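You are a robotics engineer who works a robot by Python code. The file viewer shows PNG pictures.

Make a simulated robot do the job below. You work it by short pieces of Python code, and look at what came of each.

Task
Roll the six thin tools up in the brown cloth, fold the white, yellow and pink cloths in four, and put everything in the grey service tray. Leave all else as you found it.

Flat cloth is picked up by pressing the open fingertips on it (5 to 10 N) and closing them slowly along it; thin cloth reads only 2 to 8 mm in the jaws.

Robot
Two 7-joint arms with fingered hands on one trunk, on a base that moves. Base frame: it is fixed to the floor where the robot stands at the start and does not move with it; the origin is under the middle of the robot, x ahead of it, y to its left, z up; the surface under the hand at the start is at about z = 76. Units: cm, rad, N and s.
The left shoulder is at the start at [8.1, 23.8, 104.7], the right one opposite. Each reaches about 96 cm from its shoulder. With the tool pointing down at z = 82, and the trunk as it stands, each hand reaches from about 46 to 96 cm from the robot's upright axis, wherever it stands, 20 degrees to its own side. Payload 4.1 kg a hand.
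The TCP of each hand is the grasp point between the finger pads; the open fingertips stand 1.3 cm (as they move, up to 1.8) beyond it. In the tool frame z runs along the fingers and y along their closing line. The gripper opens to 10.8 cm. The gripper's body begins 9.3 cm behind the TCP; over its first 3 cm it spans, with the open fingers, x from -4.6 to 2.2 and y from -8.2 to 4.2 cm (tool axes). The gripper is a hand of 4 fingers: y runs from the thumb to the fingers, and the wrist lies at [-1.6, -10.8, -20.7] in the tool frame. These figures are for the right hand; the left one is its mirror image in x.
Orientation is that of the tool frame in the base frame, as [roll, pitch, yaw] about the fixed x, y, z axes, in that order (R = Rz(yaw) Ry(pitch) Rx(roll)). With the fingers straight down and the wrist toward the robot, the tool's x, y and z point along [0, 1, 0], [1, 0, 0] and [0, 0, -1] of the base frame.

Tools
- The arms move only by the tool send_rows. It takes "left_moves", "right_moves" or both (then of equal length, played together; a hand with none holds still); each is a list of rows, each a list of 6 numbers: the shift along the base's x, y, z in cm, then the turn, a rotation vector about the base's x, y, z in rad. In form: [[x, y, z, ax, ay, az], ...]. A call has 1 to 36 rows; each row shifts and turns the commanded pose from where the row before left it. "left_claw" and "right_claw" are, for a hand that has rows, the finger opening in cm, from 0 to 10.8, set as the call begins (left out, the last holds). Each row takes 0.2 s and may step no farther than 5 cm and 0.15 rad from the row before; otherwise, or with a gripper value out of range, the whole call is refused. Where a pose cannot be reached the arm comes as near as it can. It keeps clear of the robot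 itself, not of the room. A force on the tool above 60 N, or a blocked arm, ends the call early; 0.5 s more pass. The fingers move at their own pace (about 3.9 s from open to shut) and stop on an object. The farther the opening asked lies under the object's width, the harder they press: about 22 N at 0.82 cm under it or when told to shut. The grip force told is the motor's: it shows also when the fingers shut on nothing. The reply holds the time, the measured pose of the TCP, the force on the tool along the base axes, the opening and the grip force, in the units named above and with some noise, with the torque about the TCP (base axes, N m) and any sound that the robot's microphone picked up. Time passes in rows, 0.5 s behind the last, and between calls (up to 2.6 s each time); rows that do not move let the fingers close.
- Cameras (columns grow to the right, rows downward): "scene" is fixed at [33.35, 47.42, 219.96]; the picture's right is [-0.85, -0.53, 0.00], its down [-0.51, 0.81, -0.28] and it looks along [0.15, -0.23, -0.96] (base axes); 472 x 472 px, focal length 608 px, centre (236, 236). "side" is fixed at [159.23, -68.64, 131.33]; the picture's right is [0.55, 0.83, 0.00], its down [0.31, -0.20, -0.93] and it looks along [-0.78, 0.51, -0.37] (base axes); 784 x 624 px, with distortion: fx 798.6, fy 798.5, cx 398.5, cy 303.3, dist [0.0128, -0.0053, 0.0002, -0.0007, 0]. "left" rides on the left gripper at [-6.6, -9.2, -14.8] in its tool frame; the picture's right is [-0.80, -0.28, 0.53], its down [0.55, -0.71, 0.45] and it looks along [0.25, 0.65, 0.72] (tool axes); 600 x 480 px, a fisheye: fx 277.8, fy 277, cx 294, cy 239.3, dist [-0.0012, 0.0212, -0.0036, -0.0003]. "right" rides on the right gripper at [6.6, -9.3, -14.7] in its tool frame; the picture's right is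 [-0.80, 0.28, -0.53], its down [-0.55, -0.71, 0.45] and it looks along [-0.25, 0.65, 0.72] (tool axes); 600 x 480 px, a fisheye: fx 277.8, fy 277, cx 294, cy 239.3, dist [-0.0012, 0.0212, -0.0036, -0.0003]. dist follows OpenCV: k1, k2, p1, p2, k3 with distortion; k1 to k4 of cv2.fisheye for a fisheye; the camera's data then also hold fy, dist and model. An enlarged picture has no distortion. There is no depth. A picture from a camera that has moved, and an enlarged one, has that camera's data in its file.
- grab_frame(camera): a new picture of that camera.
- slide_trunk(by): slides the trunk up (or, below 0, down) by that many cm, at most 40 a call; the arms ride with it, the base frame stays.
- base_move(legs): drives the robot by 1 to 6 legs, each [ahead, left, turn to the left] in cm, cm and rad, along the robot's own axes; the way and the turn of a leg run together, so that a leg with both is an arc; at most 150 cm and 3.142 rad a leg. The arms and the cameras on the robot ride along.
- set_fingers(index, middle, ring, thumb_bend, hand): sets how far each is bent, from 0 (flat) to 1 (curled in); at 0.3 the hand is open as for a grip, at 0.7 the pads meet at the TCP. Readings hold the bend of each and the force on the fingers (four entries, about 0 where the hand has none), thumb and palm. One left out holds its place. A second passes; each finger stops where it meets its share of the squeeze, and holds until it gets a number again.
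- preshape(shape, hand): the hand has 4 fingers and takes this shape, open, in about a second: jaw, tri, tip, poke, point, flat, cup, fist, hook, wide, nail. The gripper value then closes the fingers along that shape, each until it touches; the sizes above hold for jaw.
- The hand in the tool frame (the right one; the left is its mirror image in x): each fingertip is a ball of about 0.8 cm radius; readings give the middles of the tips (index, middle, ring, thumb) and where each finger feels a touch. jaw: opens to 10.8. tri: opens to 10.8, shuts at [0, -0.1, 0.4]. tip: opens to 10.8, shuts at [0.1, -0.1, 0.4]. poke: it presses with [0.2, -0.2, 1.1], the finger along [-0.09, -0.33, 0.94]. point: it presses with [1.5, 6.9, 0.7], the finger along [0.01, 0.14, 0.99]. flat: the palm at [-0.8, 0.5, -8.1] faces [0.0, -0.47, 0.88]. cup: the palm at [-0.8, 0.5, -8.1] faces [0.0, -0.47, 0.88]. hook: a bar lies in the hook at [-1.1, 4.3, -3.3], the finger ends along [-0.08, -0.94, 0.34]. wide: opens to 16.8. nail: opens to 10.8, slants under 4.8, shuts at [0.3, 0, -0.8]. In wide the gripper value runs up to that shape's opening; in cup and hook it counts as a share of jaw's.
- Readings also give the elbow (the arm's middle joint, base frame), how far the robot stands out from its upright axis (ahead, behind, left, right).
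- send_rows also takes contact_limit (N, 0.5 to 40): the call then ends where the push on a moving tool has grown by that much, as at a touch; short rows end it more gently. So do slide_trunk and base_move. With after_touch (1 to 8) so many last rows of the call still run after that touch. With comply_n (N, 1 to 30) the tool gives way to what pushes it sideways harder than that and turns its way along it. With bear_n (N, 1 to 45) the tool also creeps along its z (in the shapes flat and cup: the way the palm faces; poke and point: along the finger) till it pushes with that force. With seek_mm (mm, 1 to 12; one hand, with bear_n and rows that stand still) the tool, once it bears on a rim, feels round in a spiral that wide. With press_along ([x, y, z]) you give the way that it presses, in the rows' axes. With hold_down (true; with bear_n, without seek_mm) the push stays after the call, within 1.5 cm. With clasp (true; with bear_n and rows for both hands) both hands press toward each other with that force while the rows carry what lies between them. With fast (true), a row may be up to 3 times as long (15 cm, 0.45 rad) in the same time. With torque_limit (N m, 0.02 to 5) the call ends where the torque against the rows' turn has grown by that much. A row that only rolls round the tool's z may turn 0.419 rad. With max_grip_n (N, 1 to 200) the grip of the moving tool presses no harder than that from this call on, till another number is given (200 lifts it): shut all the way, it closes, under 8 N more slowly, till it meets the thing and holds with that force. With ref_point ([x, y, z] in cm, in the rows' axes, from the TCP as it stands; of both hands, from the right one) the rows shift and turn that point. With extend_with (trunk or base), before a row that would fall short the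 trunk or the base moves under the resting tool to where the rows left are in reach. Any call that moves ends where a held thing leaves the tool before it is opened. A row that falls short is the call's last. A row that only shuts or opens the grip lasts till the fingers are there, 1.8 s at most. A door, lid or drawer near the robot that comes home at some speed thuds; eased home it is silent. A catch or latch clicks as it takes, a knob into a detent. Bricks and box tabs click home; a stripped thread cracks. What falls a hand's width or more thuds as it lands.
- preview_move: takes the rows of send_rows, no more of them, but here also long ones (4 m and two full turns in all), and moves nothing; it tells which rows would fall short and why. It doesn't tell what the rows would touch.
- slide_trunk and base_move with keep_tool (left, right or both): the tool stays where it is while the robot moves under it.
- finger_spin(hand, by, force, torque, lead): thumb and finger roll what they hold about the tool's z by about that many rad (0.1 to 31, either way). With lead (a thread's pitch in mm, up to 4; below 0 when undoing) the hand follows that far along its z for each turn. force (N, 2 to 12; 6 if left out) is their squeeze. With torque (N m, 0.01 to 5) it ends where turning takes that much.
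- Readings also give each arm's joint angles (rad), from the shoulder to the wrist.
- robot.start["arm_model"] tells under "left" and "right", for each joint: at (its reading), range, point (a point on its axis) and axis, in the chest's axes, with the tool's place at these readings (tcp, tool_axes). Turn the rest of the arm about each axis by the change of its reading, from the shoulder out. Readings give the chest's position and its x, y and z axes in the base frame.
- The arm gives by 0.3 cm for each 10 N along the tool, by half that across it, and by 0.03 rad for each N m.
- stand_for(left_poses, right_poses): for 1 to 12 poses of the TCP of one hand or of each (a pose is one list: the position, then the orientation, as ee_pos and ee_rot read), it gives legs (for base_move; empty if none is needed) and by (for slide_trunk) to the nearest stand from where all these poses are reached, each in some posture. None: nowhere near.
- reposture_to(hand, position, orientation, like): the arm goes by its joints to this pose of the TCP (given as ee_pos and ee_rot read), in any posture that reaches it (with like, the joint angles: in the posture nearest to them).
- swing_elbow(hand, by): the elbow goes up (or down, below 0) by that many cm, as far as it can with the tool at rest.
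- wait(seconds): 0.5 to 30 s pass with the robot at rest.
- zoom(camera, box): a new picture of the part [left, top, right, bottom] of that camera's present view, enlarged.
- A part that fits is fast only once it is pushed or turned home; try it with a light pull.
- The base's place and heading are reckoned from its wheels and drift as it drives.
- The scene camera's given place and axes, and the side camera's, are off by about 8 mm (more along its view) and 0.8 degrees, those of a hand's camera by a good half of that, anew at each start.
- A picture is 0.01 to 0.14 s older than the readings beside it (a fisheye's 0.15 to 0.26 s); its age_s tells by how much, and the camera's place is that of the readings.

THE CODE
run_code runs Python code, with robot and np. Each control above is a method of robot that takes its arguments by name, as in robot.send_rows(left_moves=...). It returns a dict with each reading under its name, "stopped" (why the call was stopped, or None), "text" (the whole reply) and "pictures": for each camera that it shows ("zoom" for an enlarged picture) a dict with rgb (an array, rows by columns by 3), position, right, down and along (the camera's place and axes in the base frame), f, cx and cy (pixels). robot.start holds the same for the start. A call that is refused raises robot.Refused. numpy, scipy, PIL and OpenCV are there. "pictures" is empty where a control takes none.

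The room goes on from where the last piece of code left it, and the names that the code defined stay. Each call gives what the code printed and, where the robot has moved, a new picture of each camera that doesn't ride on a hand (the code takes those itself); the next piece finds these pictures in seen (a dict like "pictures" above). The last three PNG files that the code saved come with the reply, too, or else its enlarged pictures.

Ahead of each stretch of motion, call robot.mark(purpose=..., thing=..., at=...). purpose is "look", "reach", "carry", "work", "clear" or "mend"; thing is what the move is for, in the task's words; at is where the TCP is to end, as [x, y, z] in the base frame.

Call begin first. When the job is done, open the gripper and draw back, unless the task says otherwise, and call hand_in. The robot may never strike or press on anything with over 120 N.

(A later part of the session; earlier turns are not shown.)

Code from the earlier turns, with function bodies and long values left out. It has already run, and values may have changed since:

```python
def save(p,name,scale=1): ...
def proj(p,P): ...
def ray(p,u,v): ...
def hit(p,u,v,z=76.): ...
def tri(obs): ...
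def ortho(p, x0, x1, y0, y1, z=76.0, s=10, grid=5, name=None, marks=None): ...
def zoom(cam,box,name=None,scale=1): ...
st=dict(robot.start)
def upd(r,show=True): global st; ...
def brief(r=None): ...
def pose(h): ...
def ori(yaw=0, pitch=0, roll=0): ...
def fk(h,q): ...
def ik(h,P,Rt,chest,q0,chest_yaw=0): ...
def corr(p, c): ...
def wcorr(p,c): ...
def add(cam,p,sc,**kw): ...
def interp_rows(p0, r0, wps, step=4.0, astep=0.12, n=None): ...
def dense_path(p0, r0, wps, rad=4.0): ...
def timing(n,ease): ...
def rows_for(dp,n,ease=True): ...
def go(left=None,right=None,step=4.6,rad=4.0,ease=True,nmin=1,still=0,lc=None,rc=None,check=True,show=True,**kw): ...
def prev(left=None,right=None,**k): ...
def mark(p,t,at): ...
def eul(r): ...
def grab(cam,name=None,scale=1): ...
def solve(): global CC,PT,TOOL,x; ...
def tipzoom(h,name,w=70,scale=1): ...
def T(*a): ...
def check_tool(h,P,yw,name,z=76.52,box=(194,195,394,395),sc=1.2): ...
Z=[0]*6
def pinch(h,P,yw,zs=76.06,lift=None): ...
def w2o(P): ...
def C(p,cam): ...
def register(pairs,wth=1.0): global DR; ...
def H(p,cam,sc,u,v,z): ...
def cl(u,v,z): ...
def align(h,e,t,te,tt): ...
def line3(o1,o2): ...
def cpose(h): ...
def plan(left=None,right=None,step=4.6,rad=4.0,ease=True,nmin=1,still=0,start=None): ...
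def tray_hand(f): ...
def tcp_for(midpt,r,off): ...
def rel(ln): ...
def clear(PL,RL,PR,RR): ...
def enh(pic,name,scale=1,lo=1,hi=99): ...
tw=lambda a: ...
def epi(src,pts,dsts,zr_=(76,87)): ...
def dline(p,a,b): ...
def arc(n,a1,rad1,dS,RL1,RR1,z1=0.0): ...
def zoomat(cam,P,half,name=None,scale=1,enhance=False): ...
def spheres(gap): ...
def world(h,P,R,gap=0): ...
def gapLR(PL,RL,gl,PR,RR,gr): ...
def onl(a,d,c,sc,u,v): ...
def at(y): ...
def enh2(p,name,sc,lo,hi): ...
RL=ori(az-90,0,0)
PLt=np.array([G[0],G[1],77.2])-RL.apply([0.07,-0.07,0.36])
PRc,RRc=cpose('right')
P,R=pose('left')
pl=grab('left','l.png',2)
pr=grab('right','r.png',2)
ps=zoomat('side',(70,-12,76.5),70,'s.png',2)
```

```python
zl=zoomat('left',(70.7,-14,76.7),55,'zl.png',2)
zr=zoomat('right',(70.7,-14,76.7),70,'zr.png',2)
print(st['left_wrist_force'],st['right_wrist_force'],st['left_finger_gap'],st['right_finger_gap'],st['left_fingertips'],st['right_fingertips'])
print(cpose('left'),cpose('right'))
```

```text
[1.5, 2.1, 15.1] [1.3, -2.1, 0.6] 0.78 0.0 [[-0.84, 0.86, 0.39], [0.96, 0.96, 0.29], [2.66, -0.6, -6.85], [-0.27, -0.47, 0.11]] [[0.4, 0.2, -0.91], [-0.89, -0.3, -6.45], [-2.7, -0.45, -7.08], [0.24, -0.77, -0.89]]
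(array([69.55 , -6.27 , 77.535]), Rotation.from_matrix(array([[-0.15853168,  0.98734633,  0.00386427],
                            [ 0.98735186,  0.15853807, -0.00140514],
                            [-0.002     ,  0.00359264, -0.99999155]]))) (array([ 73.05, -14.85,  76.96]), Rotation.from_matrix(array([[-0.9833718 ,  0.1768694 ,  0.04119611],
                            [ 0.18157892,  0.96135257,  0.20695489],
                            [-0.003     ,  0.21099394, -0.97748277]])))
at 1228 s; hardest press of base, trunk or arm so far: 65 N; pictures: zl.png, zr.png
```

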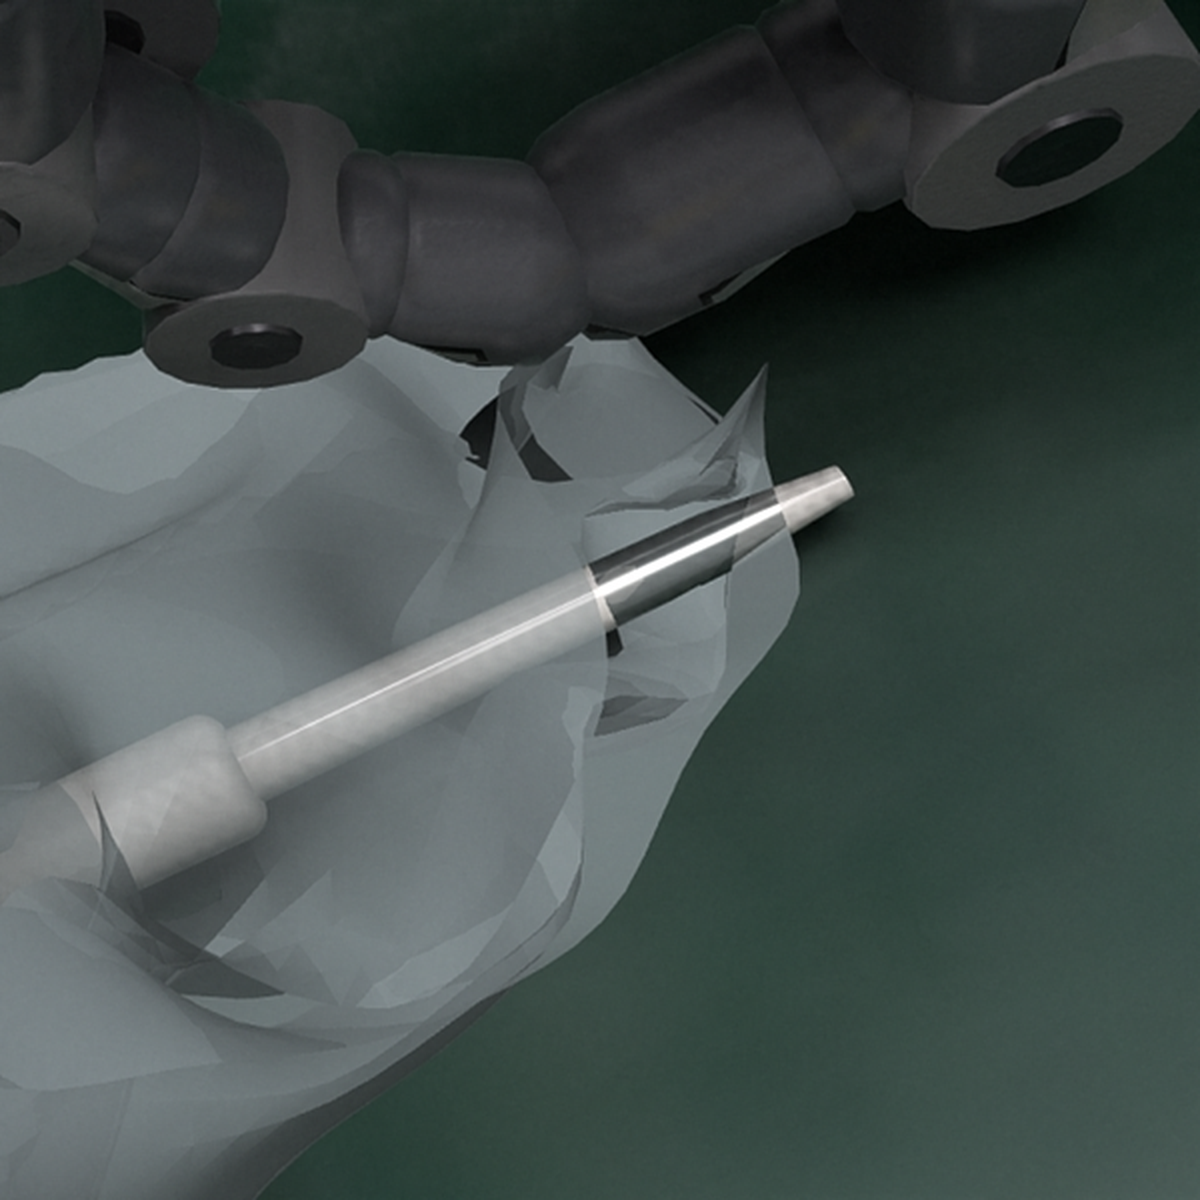

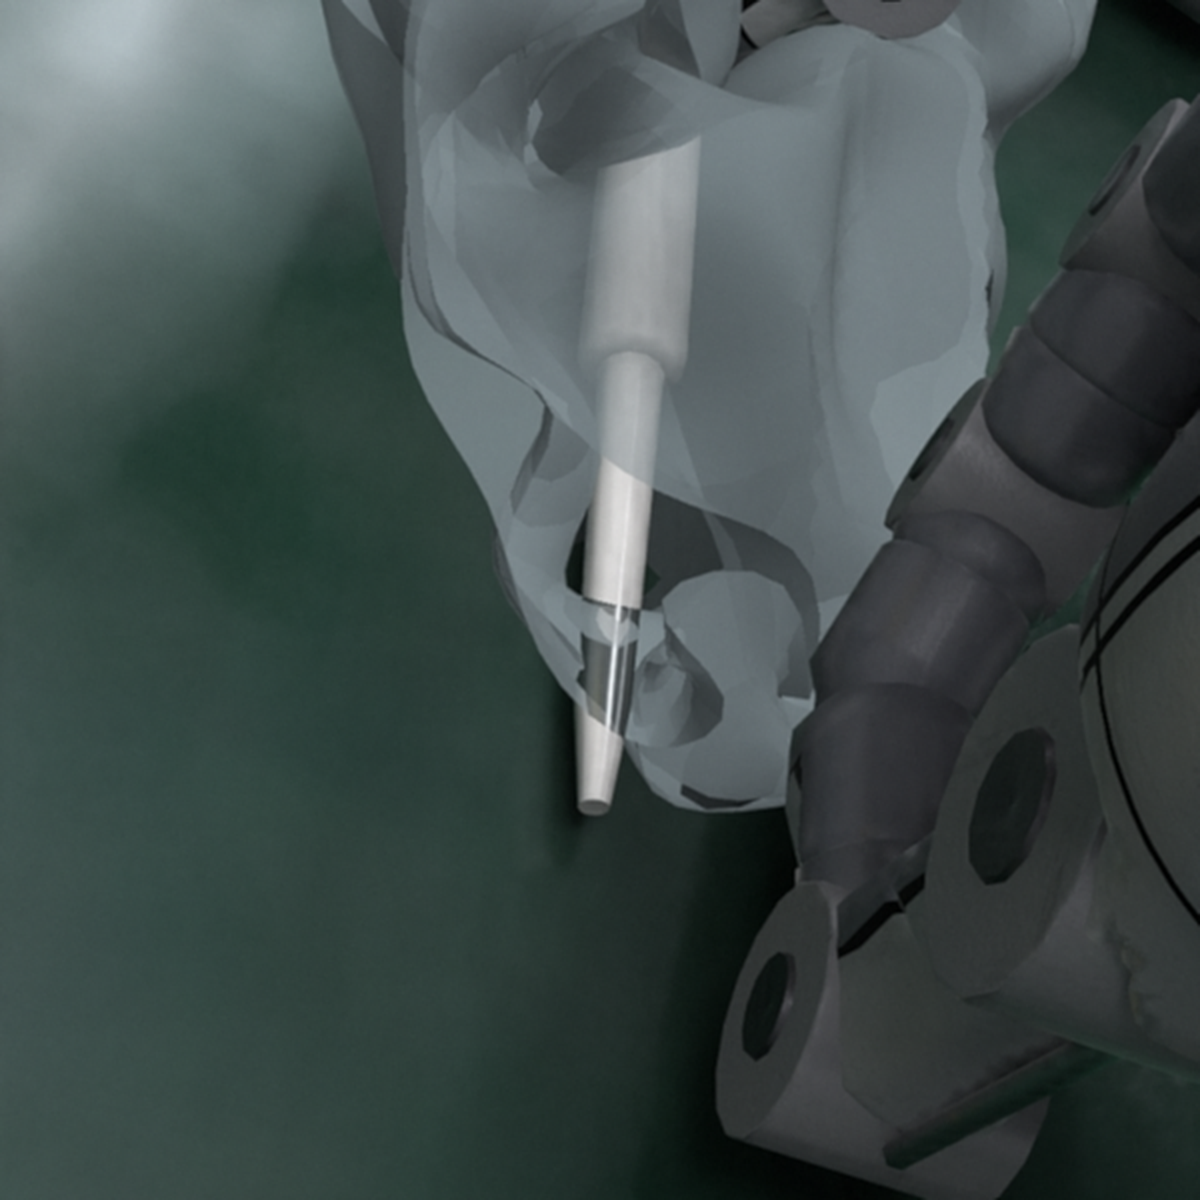

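```python
mark('work','grey sleeve (free the silver tool)',[72.2,-16.8,76.9])
r=go(right=[((72.2,-16.8,76.9),None)],step=0.45,rc=0,still=2)
robot.wait(seconds=0.5)
zl=zoomat('left',(70.7,-14.5,76.7),55,'zl.png',2)
zr=zoomat('right',(70.7,-14.5,76.7),70,'zr.png',2)
```

```text
t=1229.9 stopped=None
 L p=[69.5, -6.36, 78.42] r=[3.138, 0.005, 1.728] F=[0.3, -1.2, 16.4] gap=0.04 g=21.9 elb=[40.9, 22.6, 95.1]
 R p=[72.12, -16.55, 76.89] r=[2.925, 0.002, 2.96] F=[2.6, 5.0, 0.9] gap=0.0 g=21.9 elb=[44.3, -43.4, 112.3]
at 1231 s; hardest press of base, trunk or arm so far: 65 N; pictures: scene, side, zl.png, zr.png
```

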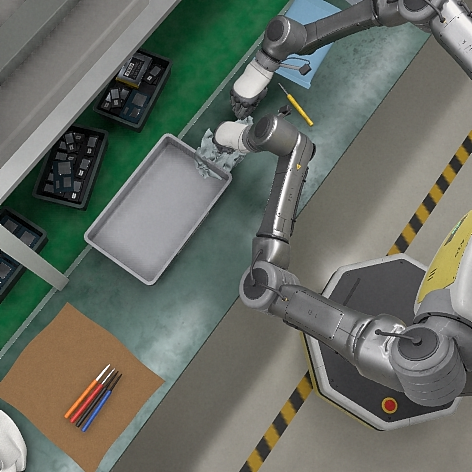

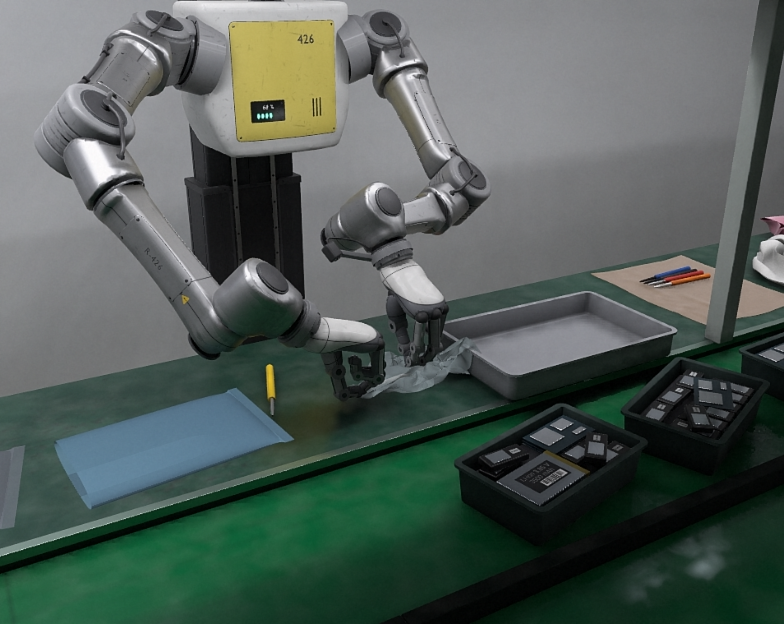

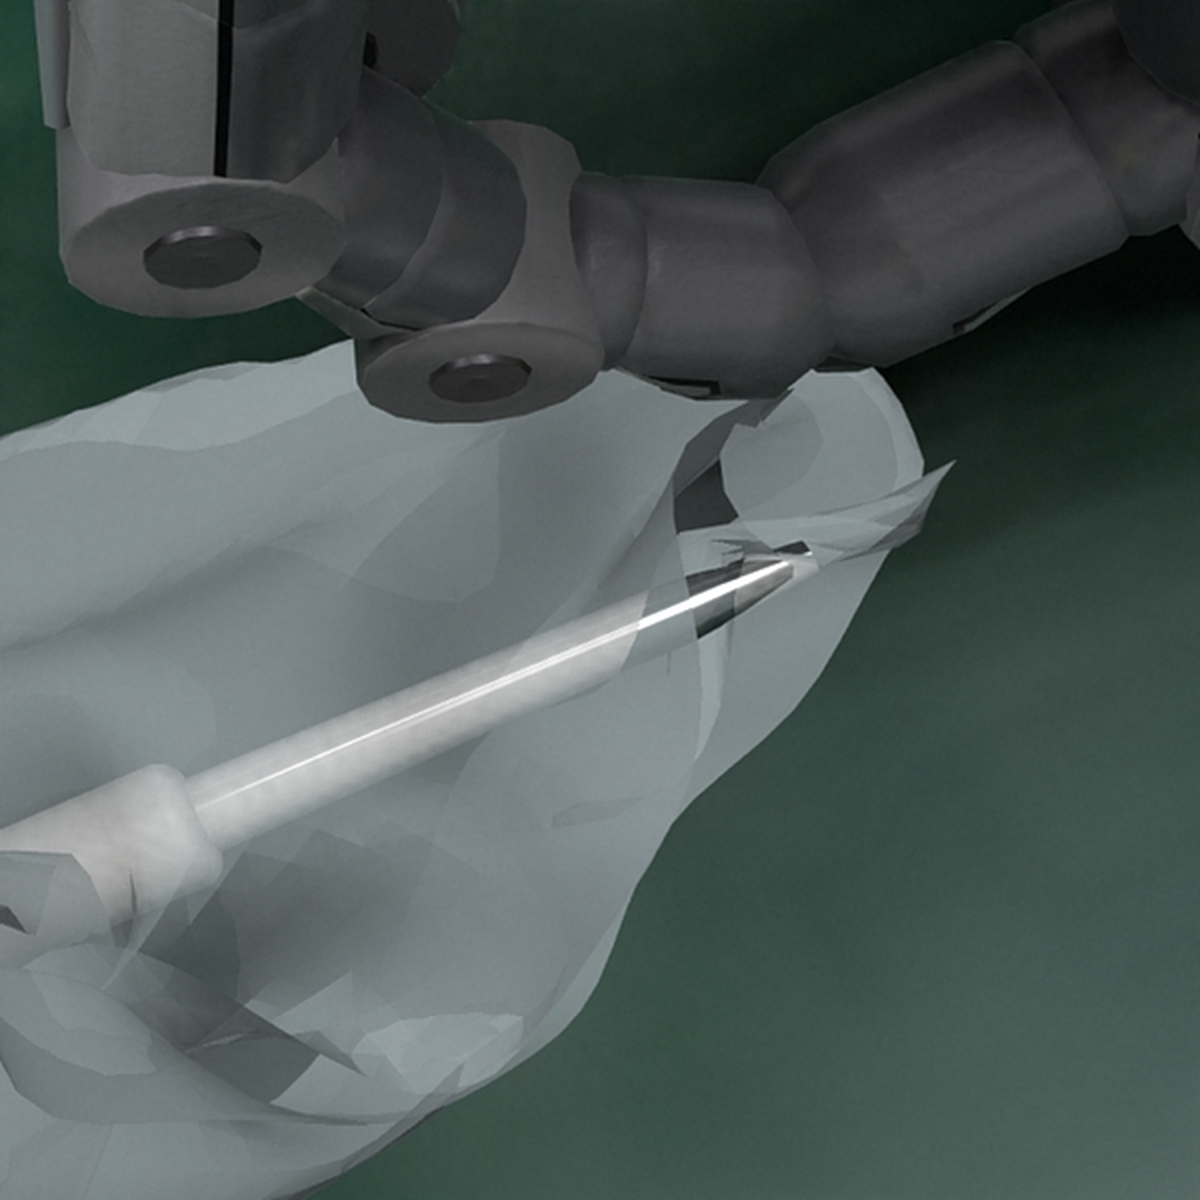

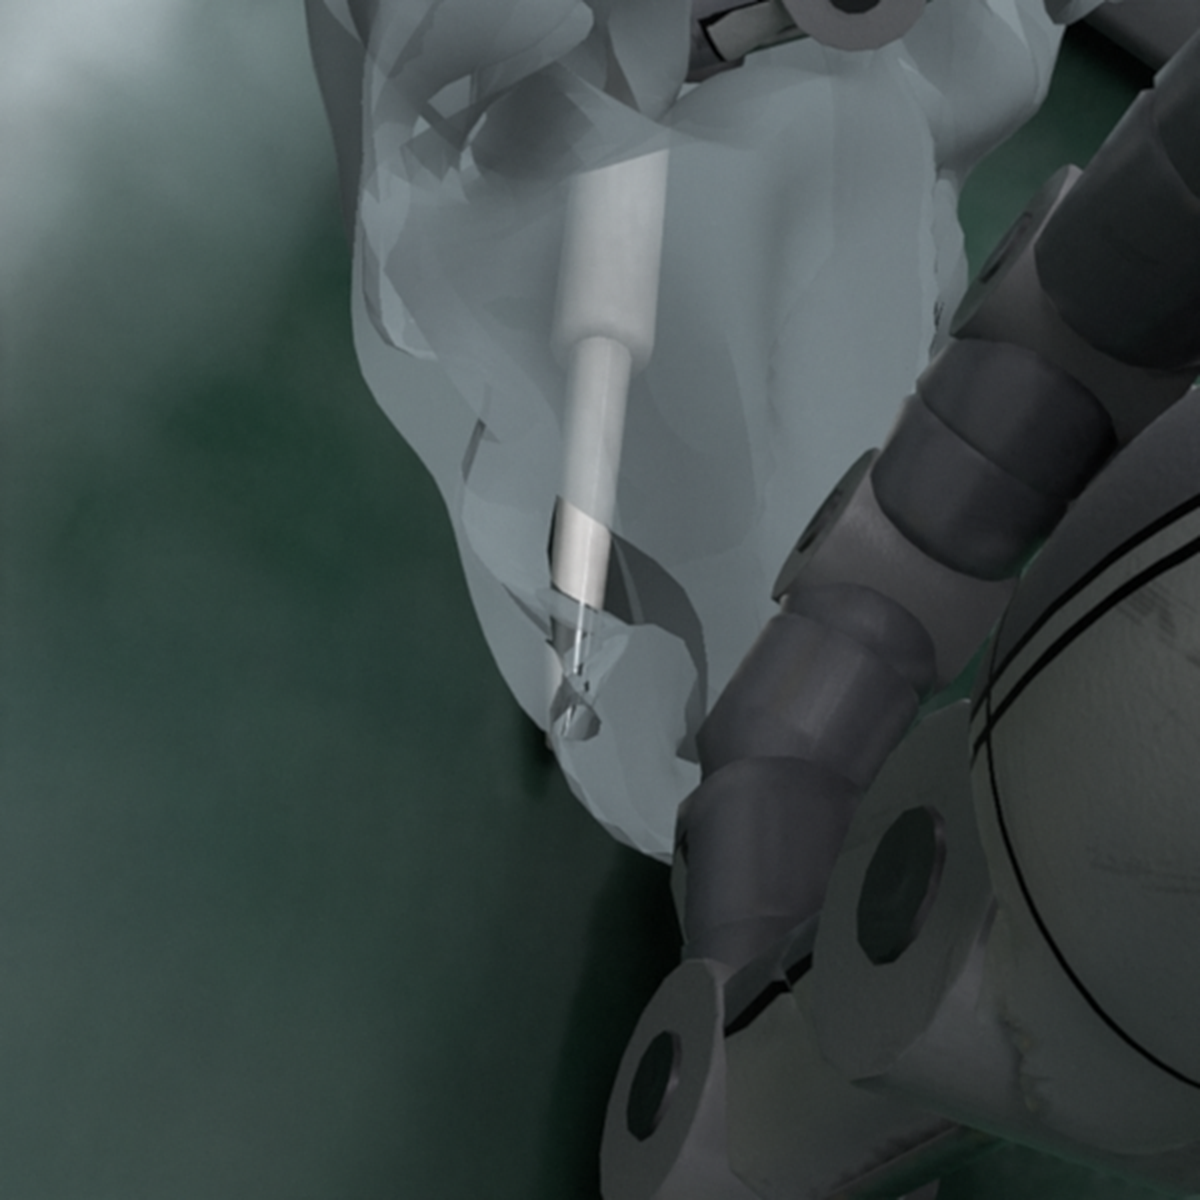

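```python
zl=zoomat('left',(71.2,-16,76.9),24,'zl.png',2); enh2(zl,'zl.png',2,40,190)
zr=zoomat('right',(71.2,-16,76.9),36,'zr.png',2); enh2(zr,'zr.png',2,40,190)
zs=zoomat('side',(71.2,-16,76.9),36,'zs.png',1.6); enh2(zs,'zs.png',1.6,10,160)
for P in [(70.9,-16.5,76.5),(70.9,-16.5,77.5),(70.9,-17.5,76.5),(69.9,-16.5,76.5)]:
    print(P,(np.array(proj(C(zl,'left'),np.array(P)))*2).round(),(np.array(proj(C(zr,'right'),np.array(P)))*2).round(),(np.array(proj(C(zs,'side'),np.array(P)))*1.6).round())
print(zl['position'],zr['position'])
```

```text
(70.9, -16.5, 76.5) [766. 668.] [492. 701.] [578. 549.]
(70.9, -16.5, 77.5) [730. 537.] [627. 580.] [576. 462.]
(70.9, -17.5, 76.5) [1041.  553.] [472. 905.] [493. 574.]
(69.9, -16.5, 76.5) [895. 875.] [285. 609.] [529. 510.]
[ 61.31 -14.12  93.25] [ 63.51 -27.28  89.31]
at 1236 s; hardest press of base, trunk or arm so far: 65 N; pictures: zl.png, zr.png, zs.png
```

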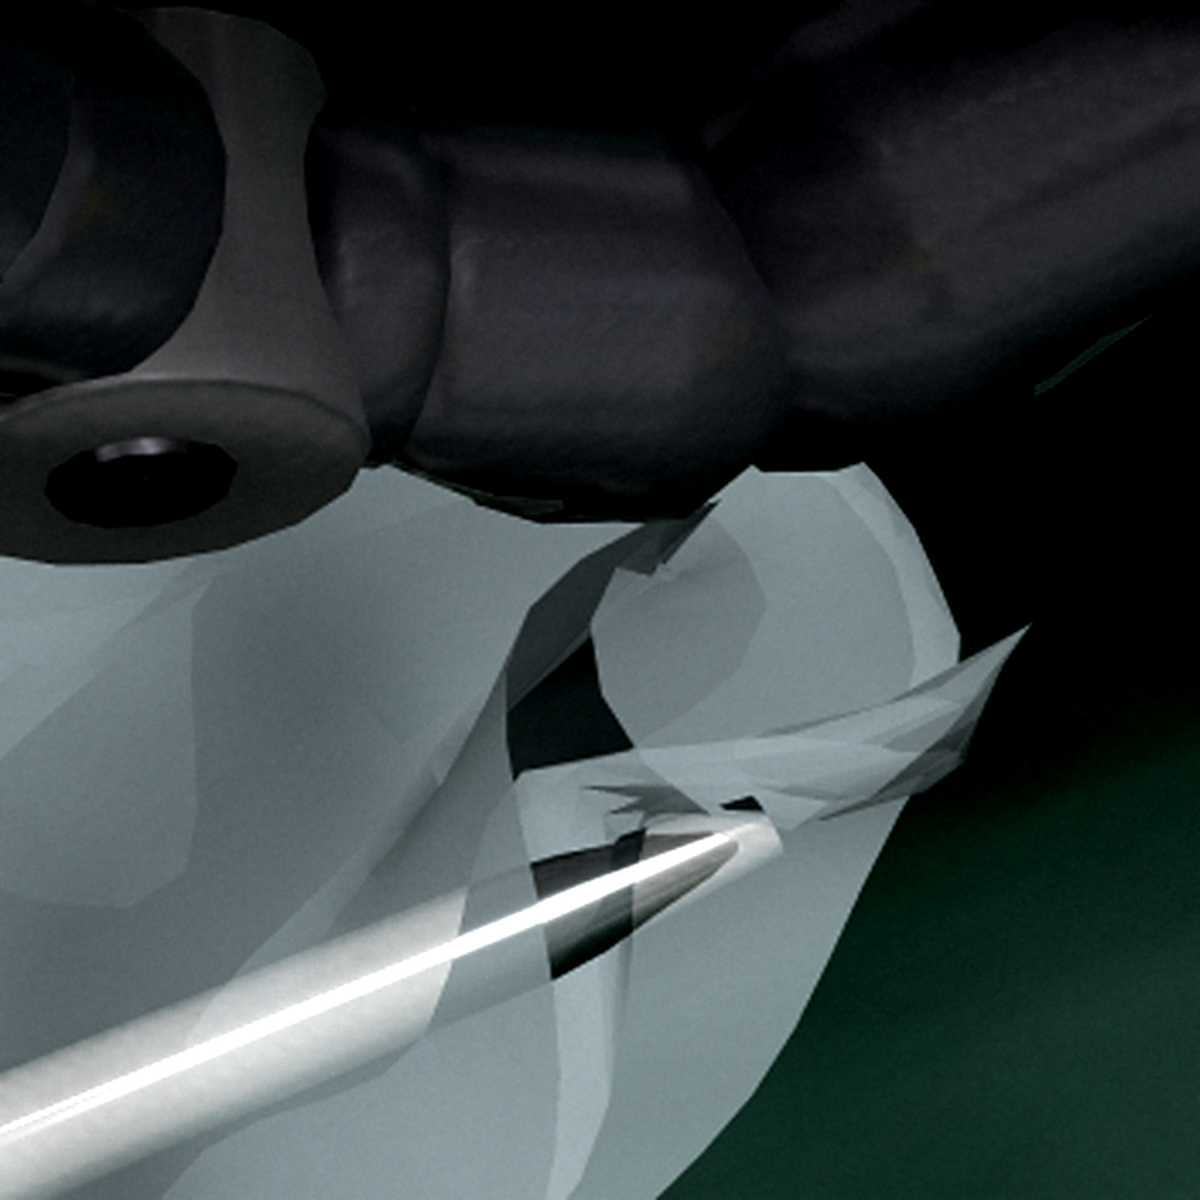

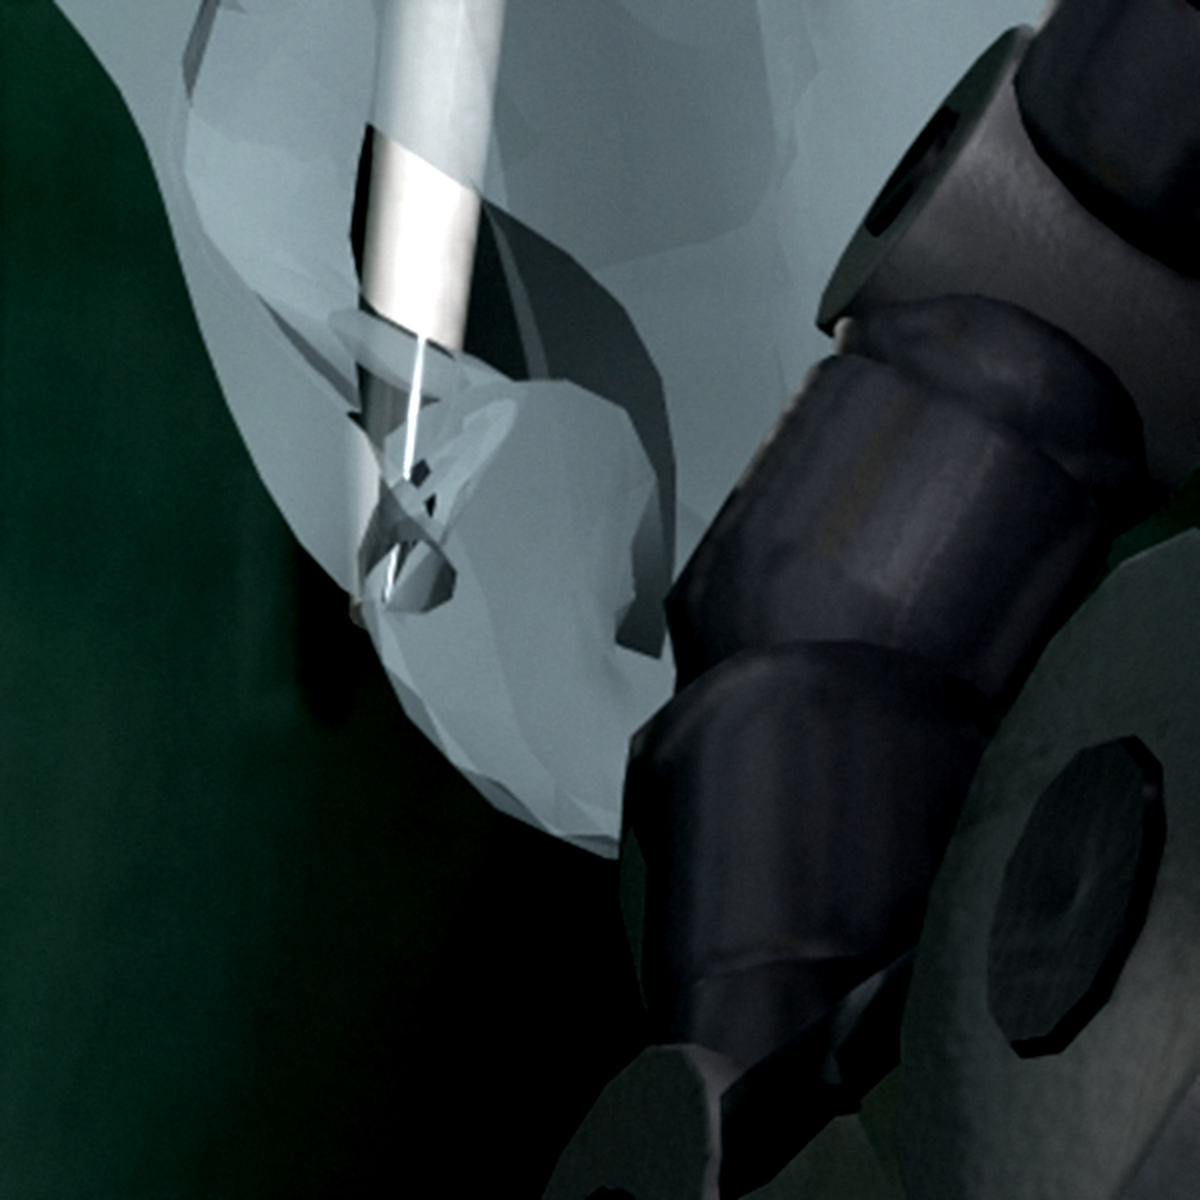

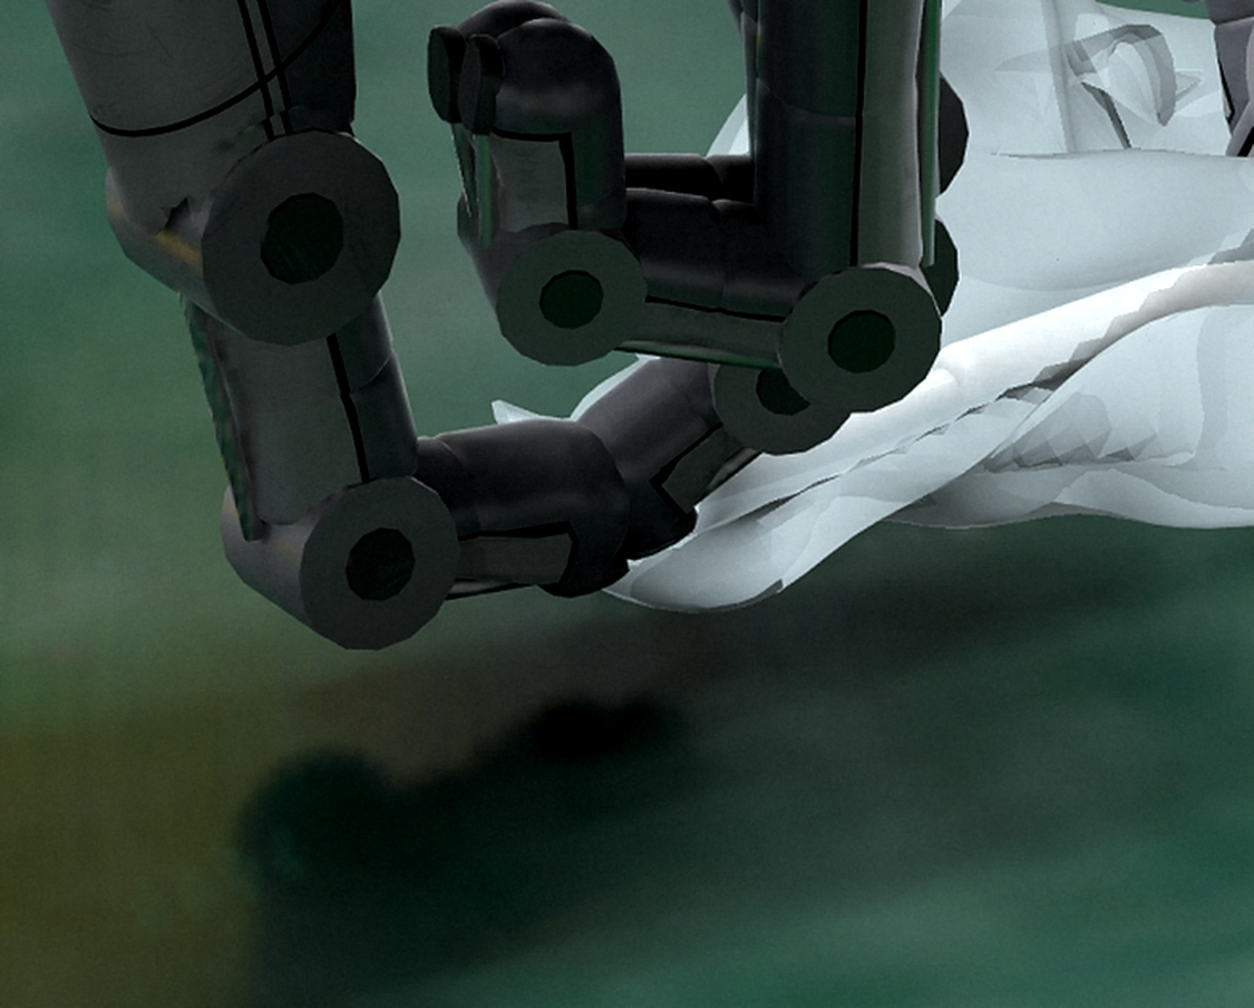

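```python
print('tip',T(('left',zl,2,770,835),('right',zr,2,372,612)))
print('spike',T(('left',zl,2,1030,625),('side',zs,1.6,497,402)))
X,_=T(('left',zl,2,1030,625),('side',zs,1.6,497,402)); print((np.array(proj(C(zr,'right'),X))*2).round())
print('vertex',T(('left',zl,2,520,772),('right',zr,2,335,315)),T(('left',zl,2,520,772),('right',zr,2,510,380)))
print('lip far',T(('left',zl,2,592,625),('right',zr,2,630,410)), T(('left',zl,2,635,745),('right',zr,2,510,380)))
print('shaft', line3(('left',zl,2,(0,1160),(770,835)),('right',zr,2,(440,0),(372,612))))
```

```text
tip (array([ 70.33, -16.22,  76.37]), array([0.02, 0.02]))
spike (array([ 69.94, -16.99,  77.89]), array([0.1, 0.1]))
[467. 534.]
vertex (array([ 69.96, -15.51,  77.36]), array([0.4, 0.4])) (array([ 70.45, -15.51,  77.25]), array([0.03, 0.03]))
lip far (array([ 70.65, -15.92,  77.79]), array([0.02, 0.02])) (array([ 70.22, -15.86,  77.59]), array([0., 0.]))
plane angle 1.0
shaft (array([ 68.05281936, -15.381064  ,  80.7255411 ]), array([ 0.09389763, -0.98385274, -0.15237135]))
at 1236 s; hardest press of base, trunk or arm so far: 65 N; pictures: none, as the robot has not moved
```

```python
mark('clear','grey sleeve (corner)',[72.4,-18.2,79.5])
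r=upd(robot.send_rows(right_moves=[[0,-0.2,-0.05,0,0,0]]*5+[[0.03,-0.08,0.3,0,0,0]]*3+[[0.05,-0.05,0.6,0,0,0]]*3,right_claw=2.0))
robot.wait(seconds=0.5)
zl=zoomat('left',(70.5,-14.5,76.7),50,'zl.png',2)
zr=zoomat('right',(70.5,-14.5,76.7),60,'zr.png',2)
zs=zoomat('side',(70.5,-14,76.9),40,'zs.png',1.6); enh2(zs,'zs.png',1.6,10,170)
```

```text
t=1239.2 stopped=None
 L p=[69.6, -6.35, 78.48] r=[3.136, 0.009, 1.73] F=[2.2, 0.6, 17.3] gap=0.0 g=21.7 elb=[40.9, 22.6, 95.1]
 R p=[72.31, -17.95, 78.95] r=[2.93, 0.002, 2.963] F=[-0.3, 2.0, -6.8] gap=1.97 g=0.0 elb=[44.0, -44.4, 114.0]
at 1241 s; hardest press of base, trunk or arm so far: 65 N; pictures: scene, side, zl.png, zr.png, zs.png
```

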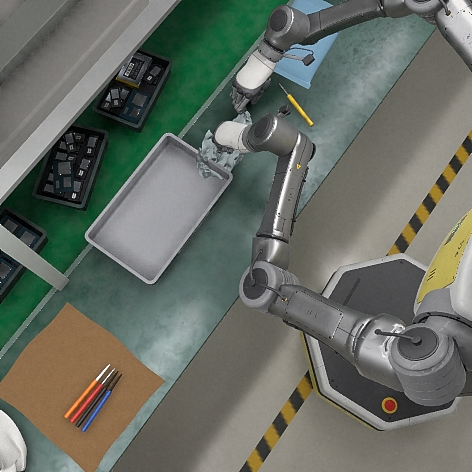

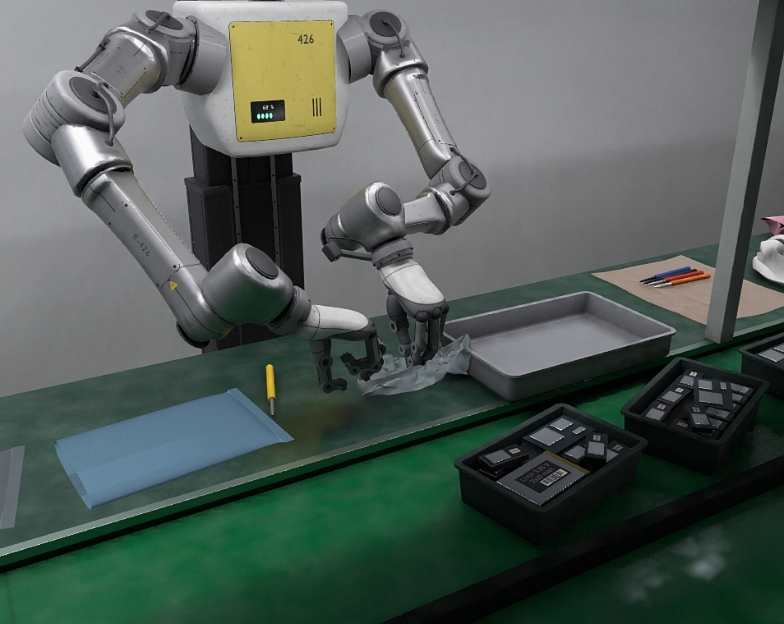

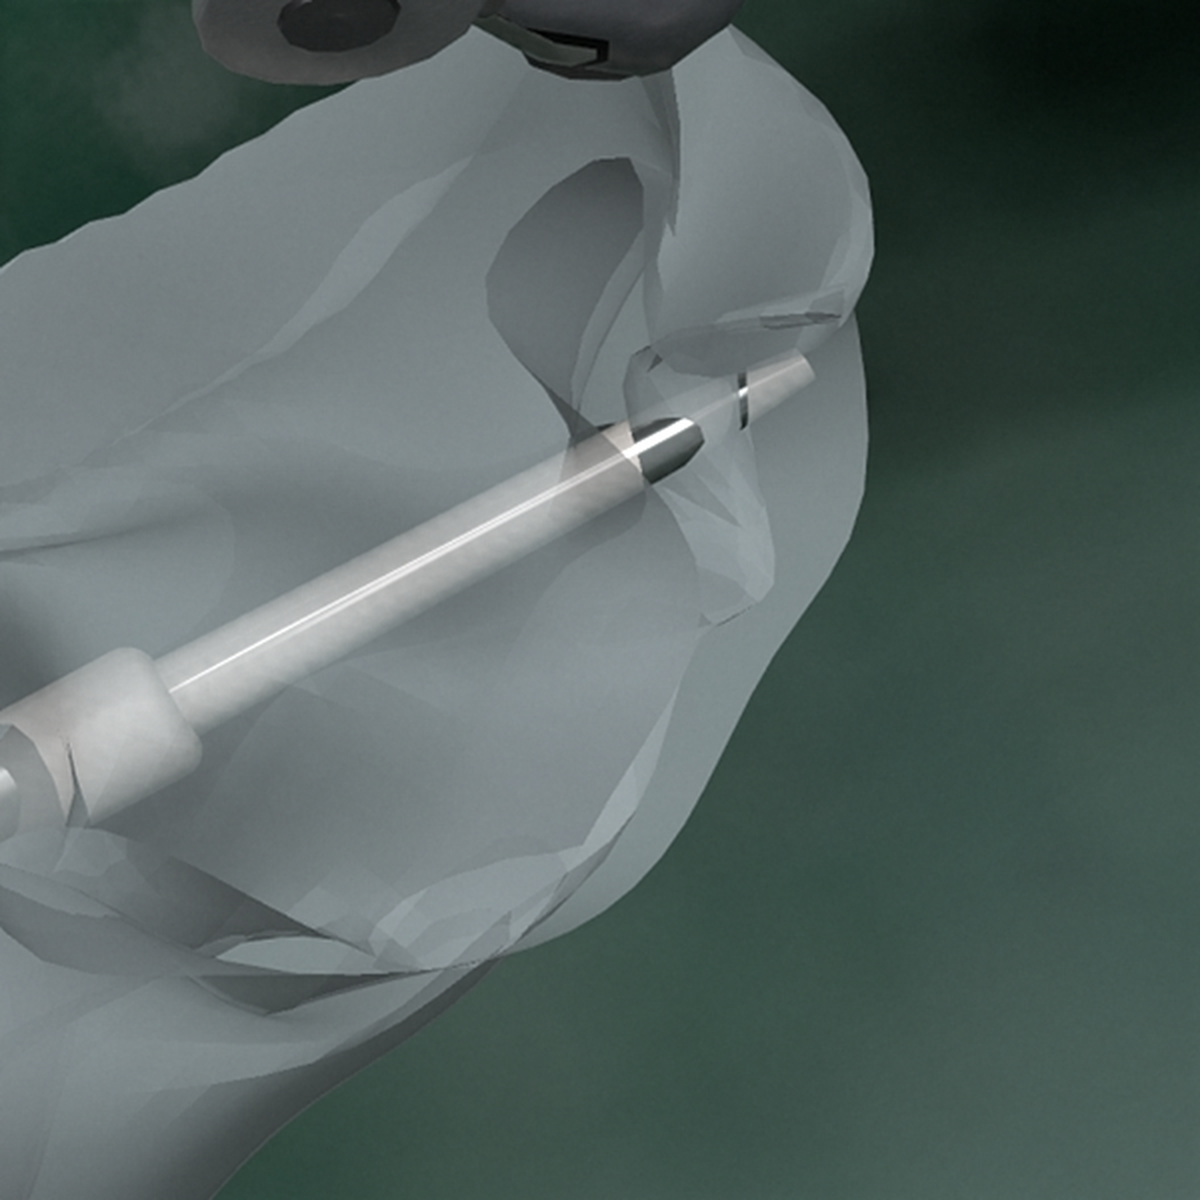

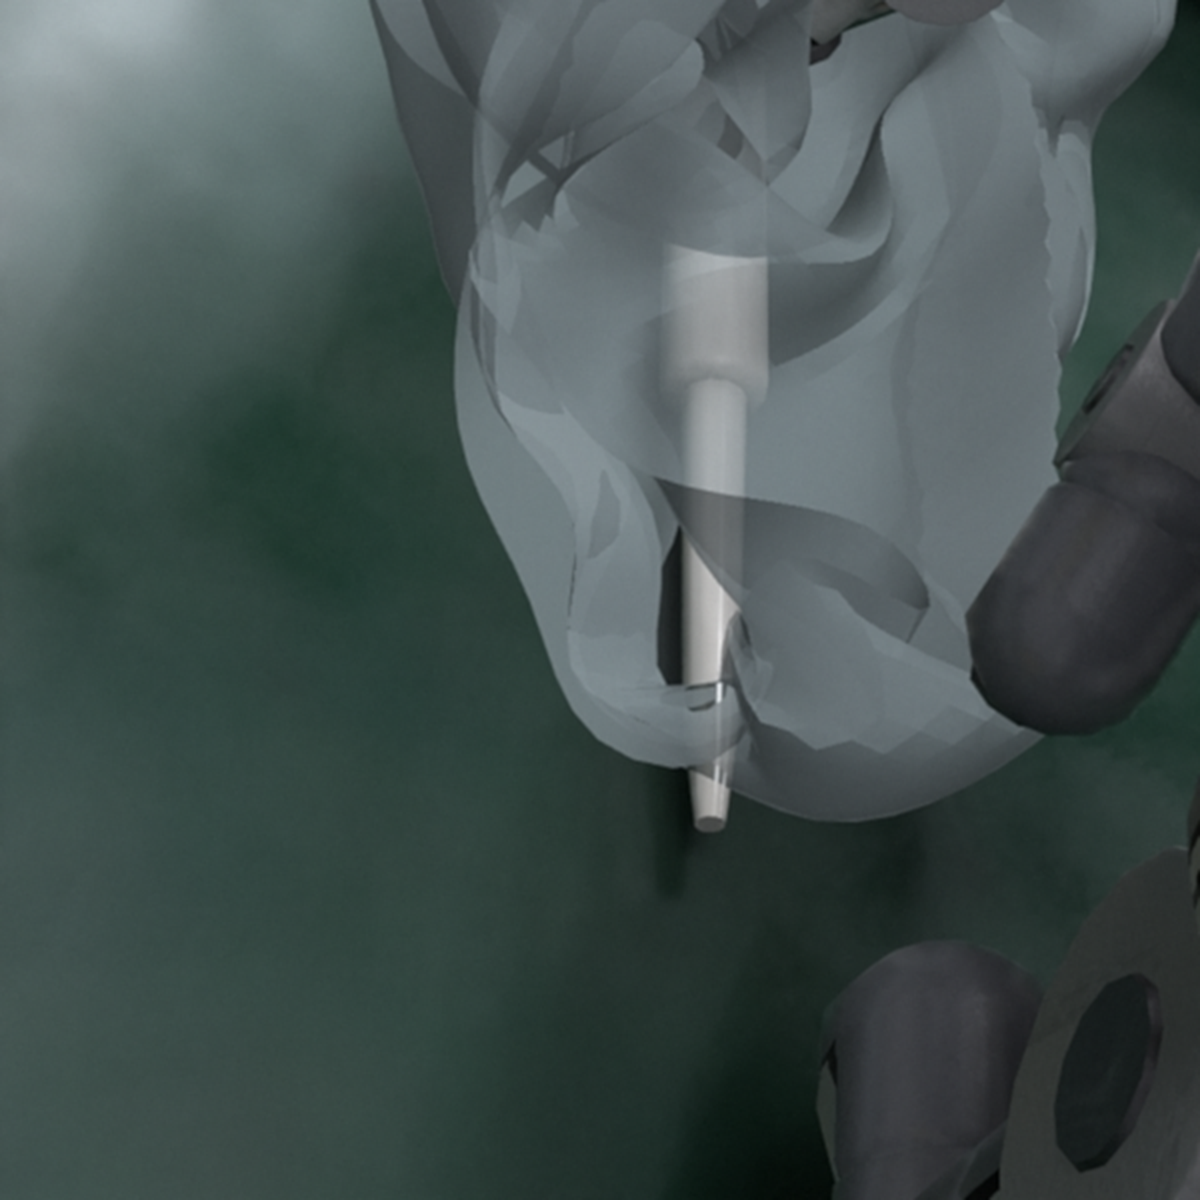

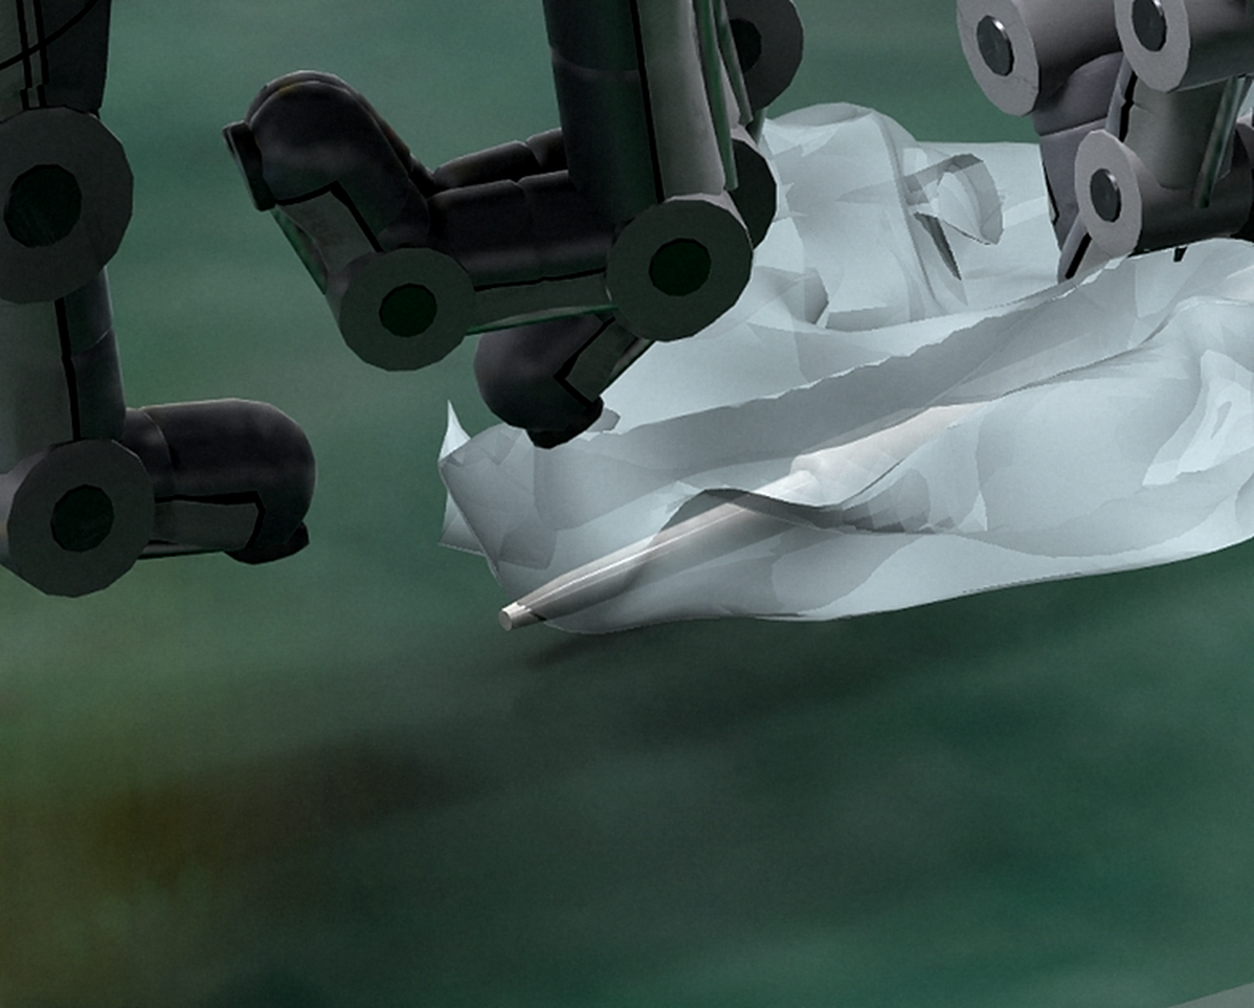

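```python
r=upd(robot.wait(seconds=0.6))
print(st['right_fingertips'])
p,R=pose('right'); tipi=p+R.apply(st['right_fingertips'][0]); print(tipi)
zl=zoomat('left',tipi+[0,0,-1],40,'zl.png',2); enh2(zl,'zl.png',2,10,170)
zr=zoomat('right',tipi+[0,0,-1],50,'zr.png',2); enh2(zr,'zr.png',2,10,170)
zs=zoomat('side',tipi+[0,0,-1],22,'zs.png',1.6); enh2(zs,'zs.png',1.6,0,170)
```

```text
t=1244.2 stopped=None
 L p=[69.59, -6.42, 78.53] r=[3.135, 0.009, 1.73] F=[2.7, -0.7, 18.1] gap=0.0 g=22.0 elb=[40.9, 22.6, 95.1]
 R p=[72.29, -17.99, 79.06] r=[2.93, 0.002, 2.963] F=[1.0, 2.1, -5.8] gap=2.02 g=0.1 elb=[44.0, -44.5, 114.1]
[[0.21, 1.77, -0.64], [-0.86, -0.41, -5.13], [-2.72, -0.79, -6.02], [-0.04, -1.85, -0.96]]
[ 72.36491865 -16.38161319  80.05703513]
at 1247 s; hardest press of base, trunk or arm so far: 65 N; pictures: scene, side, zl.png, zr.png, zs.png
```

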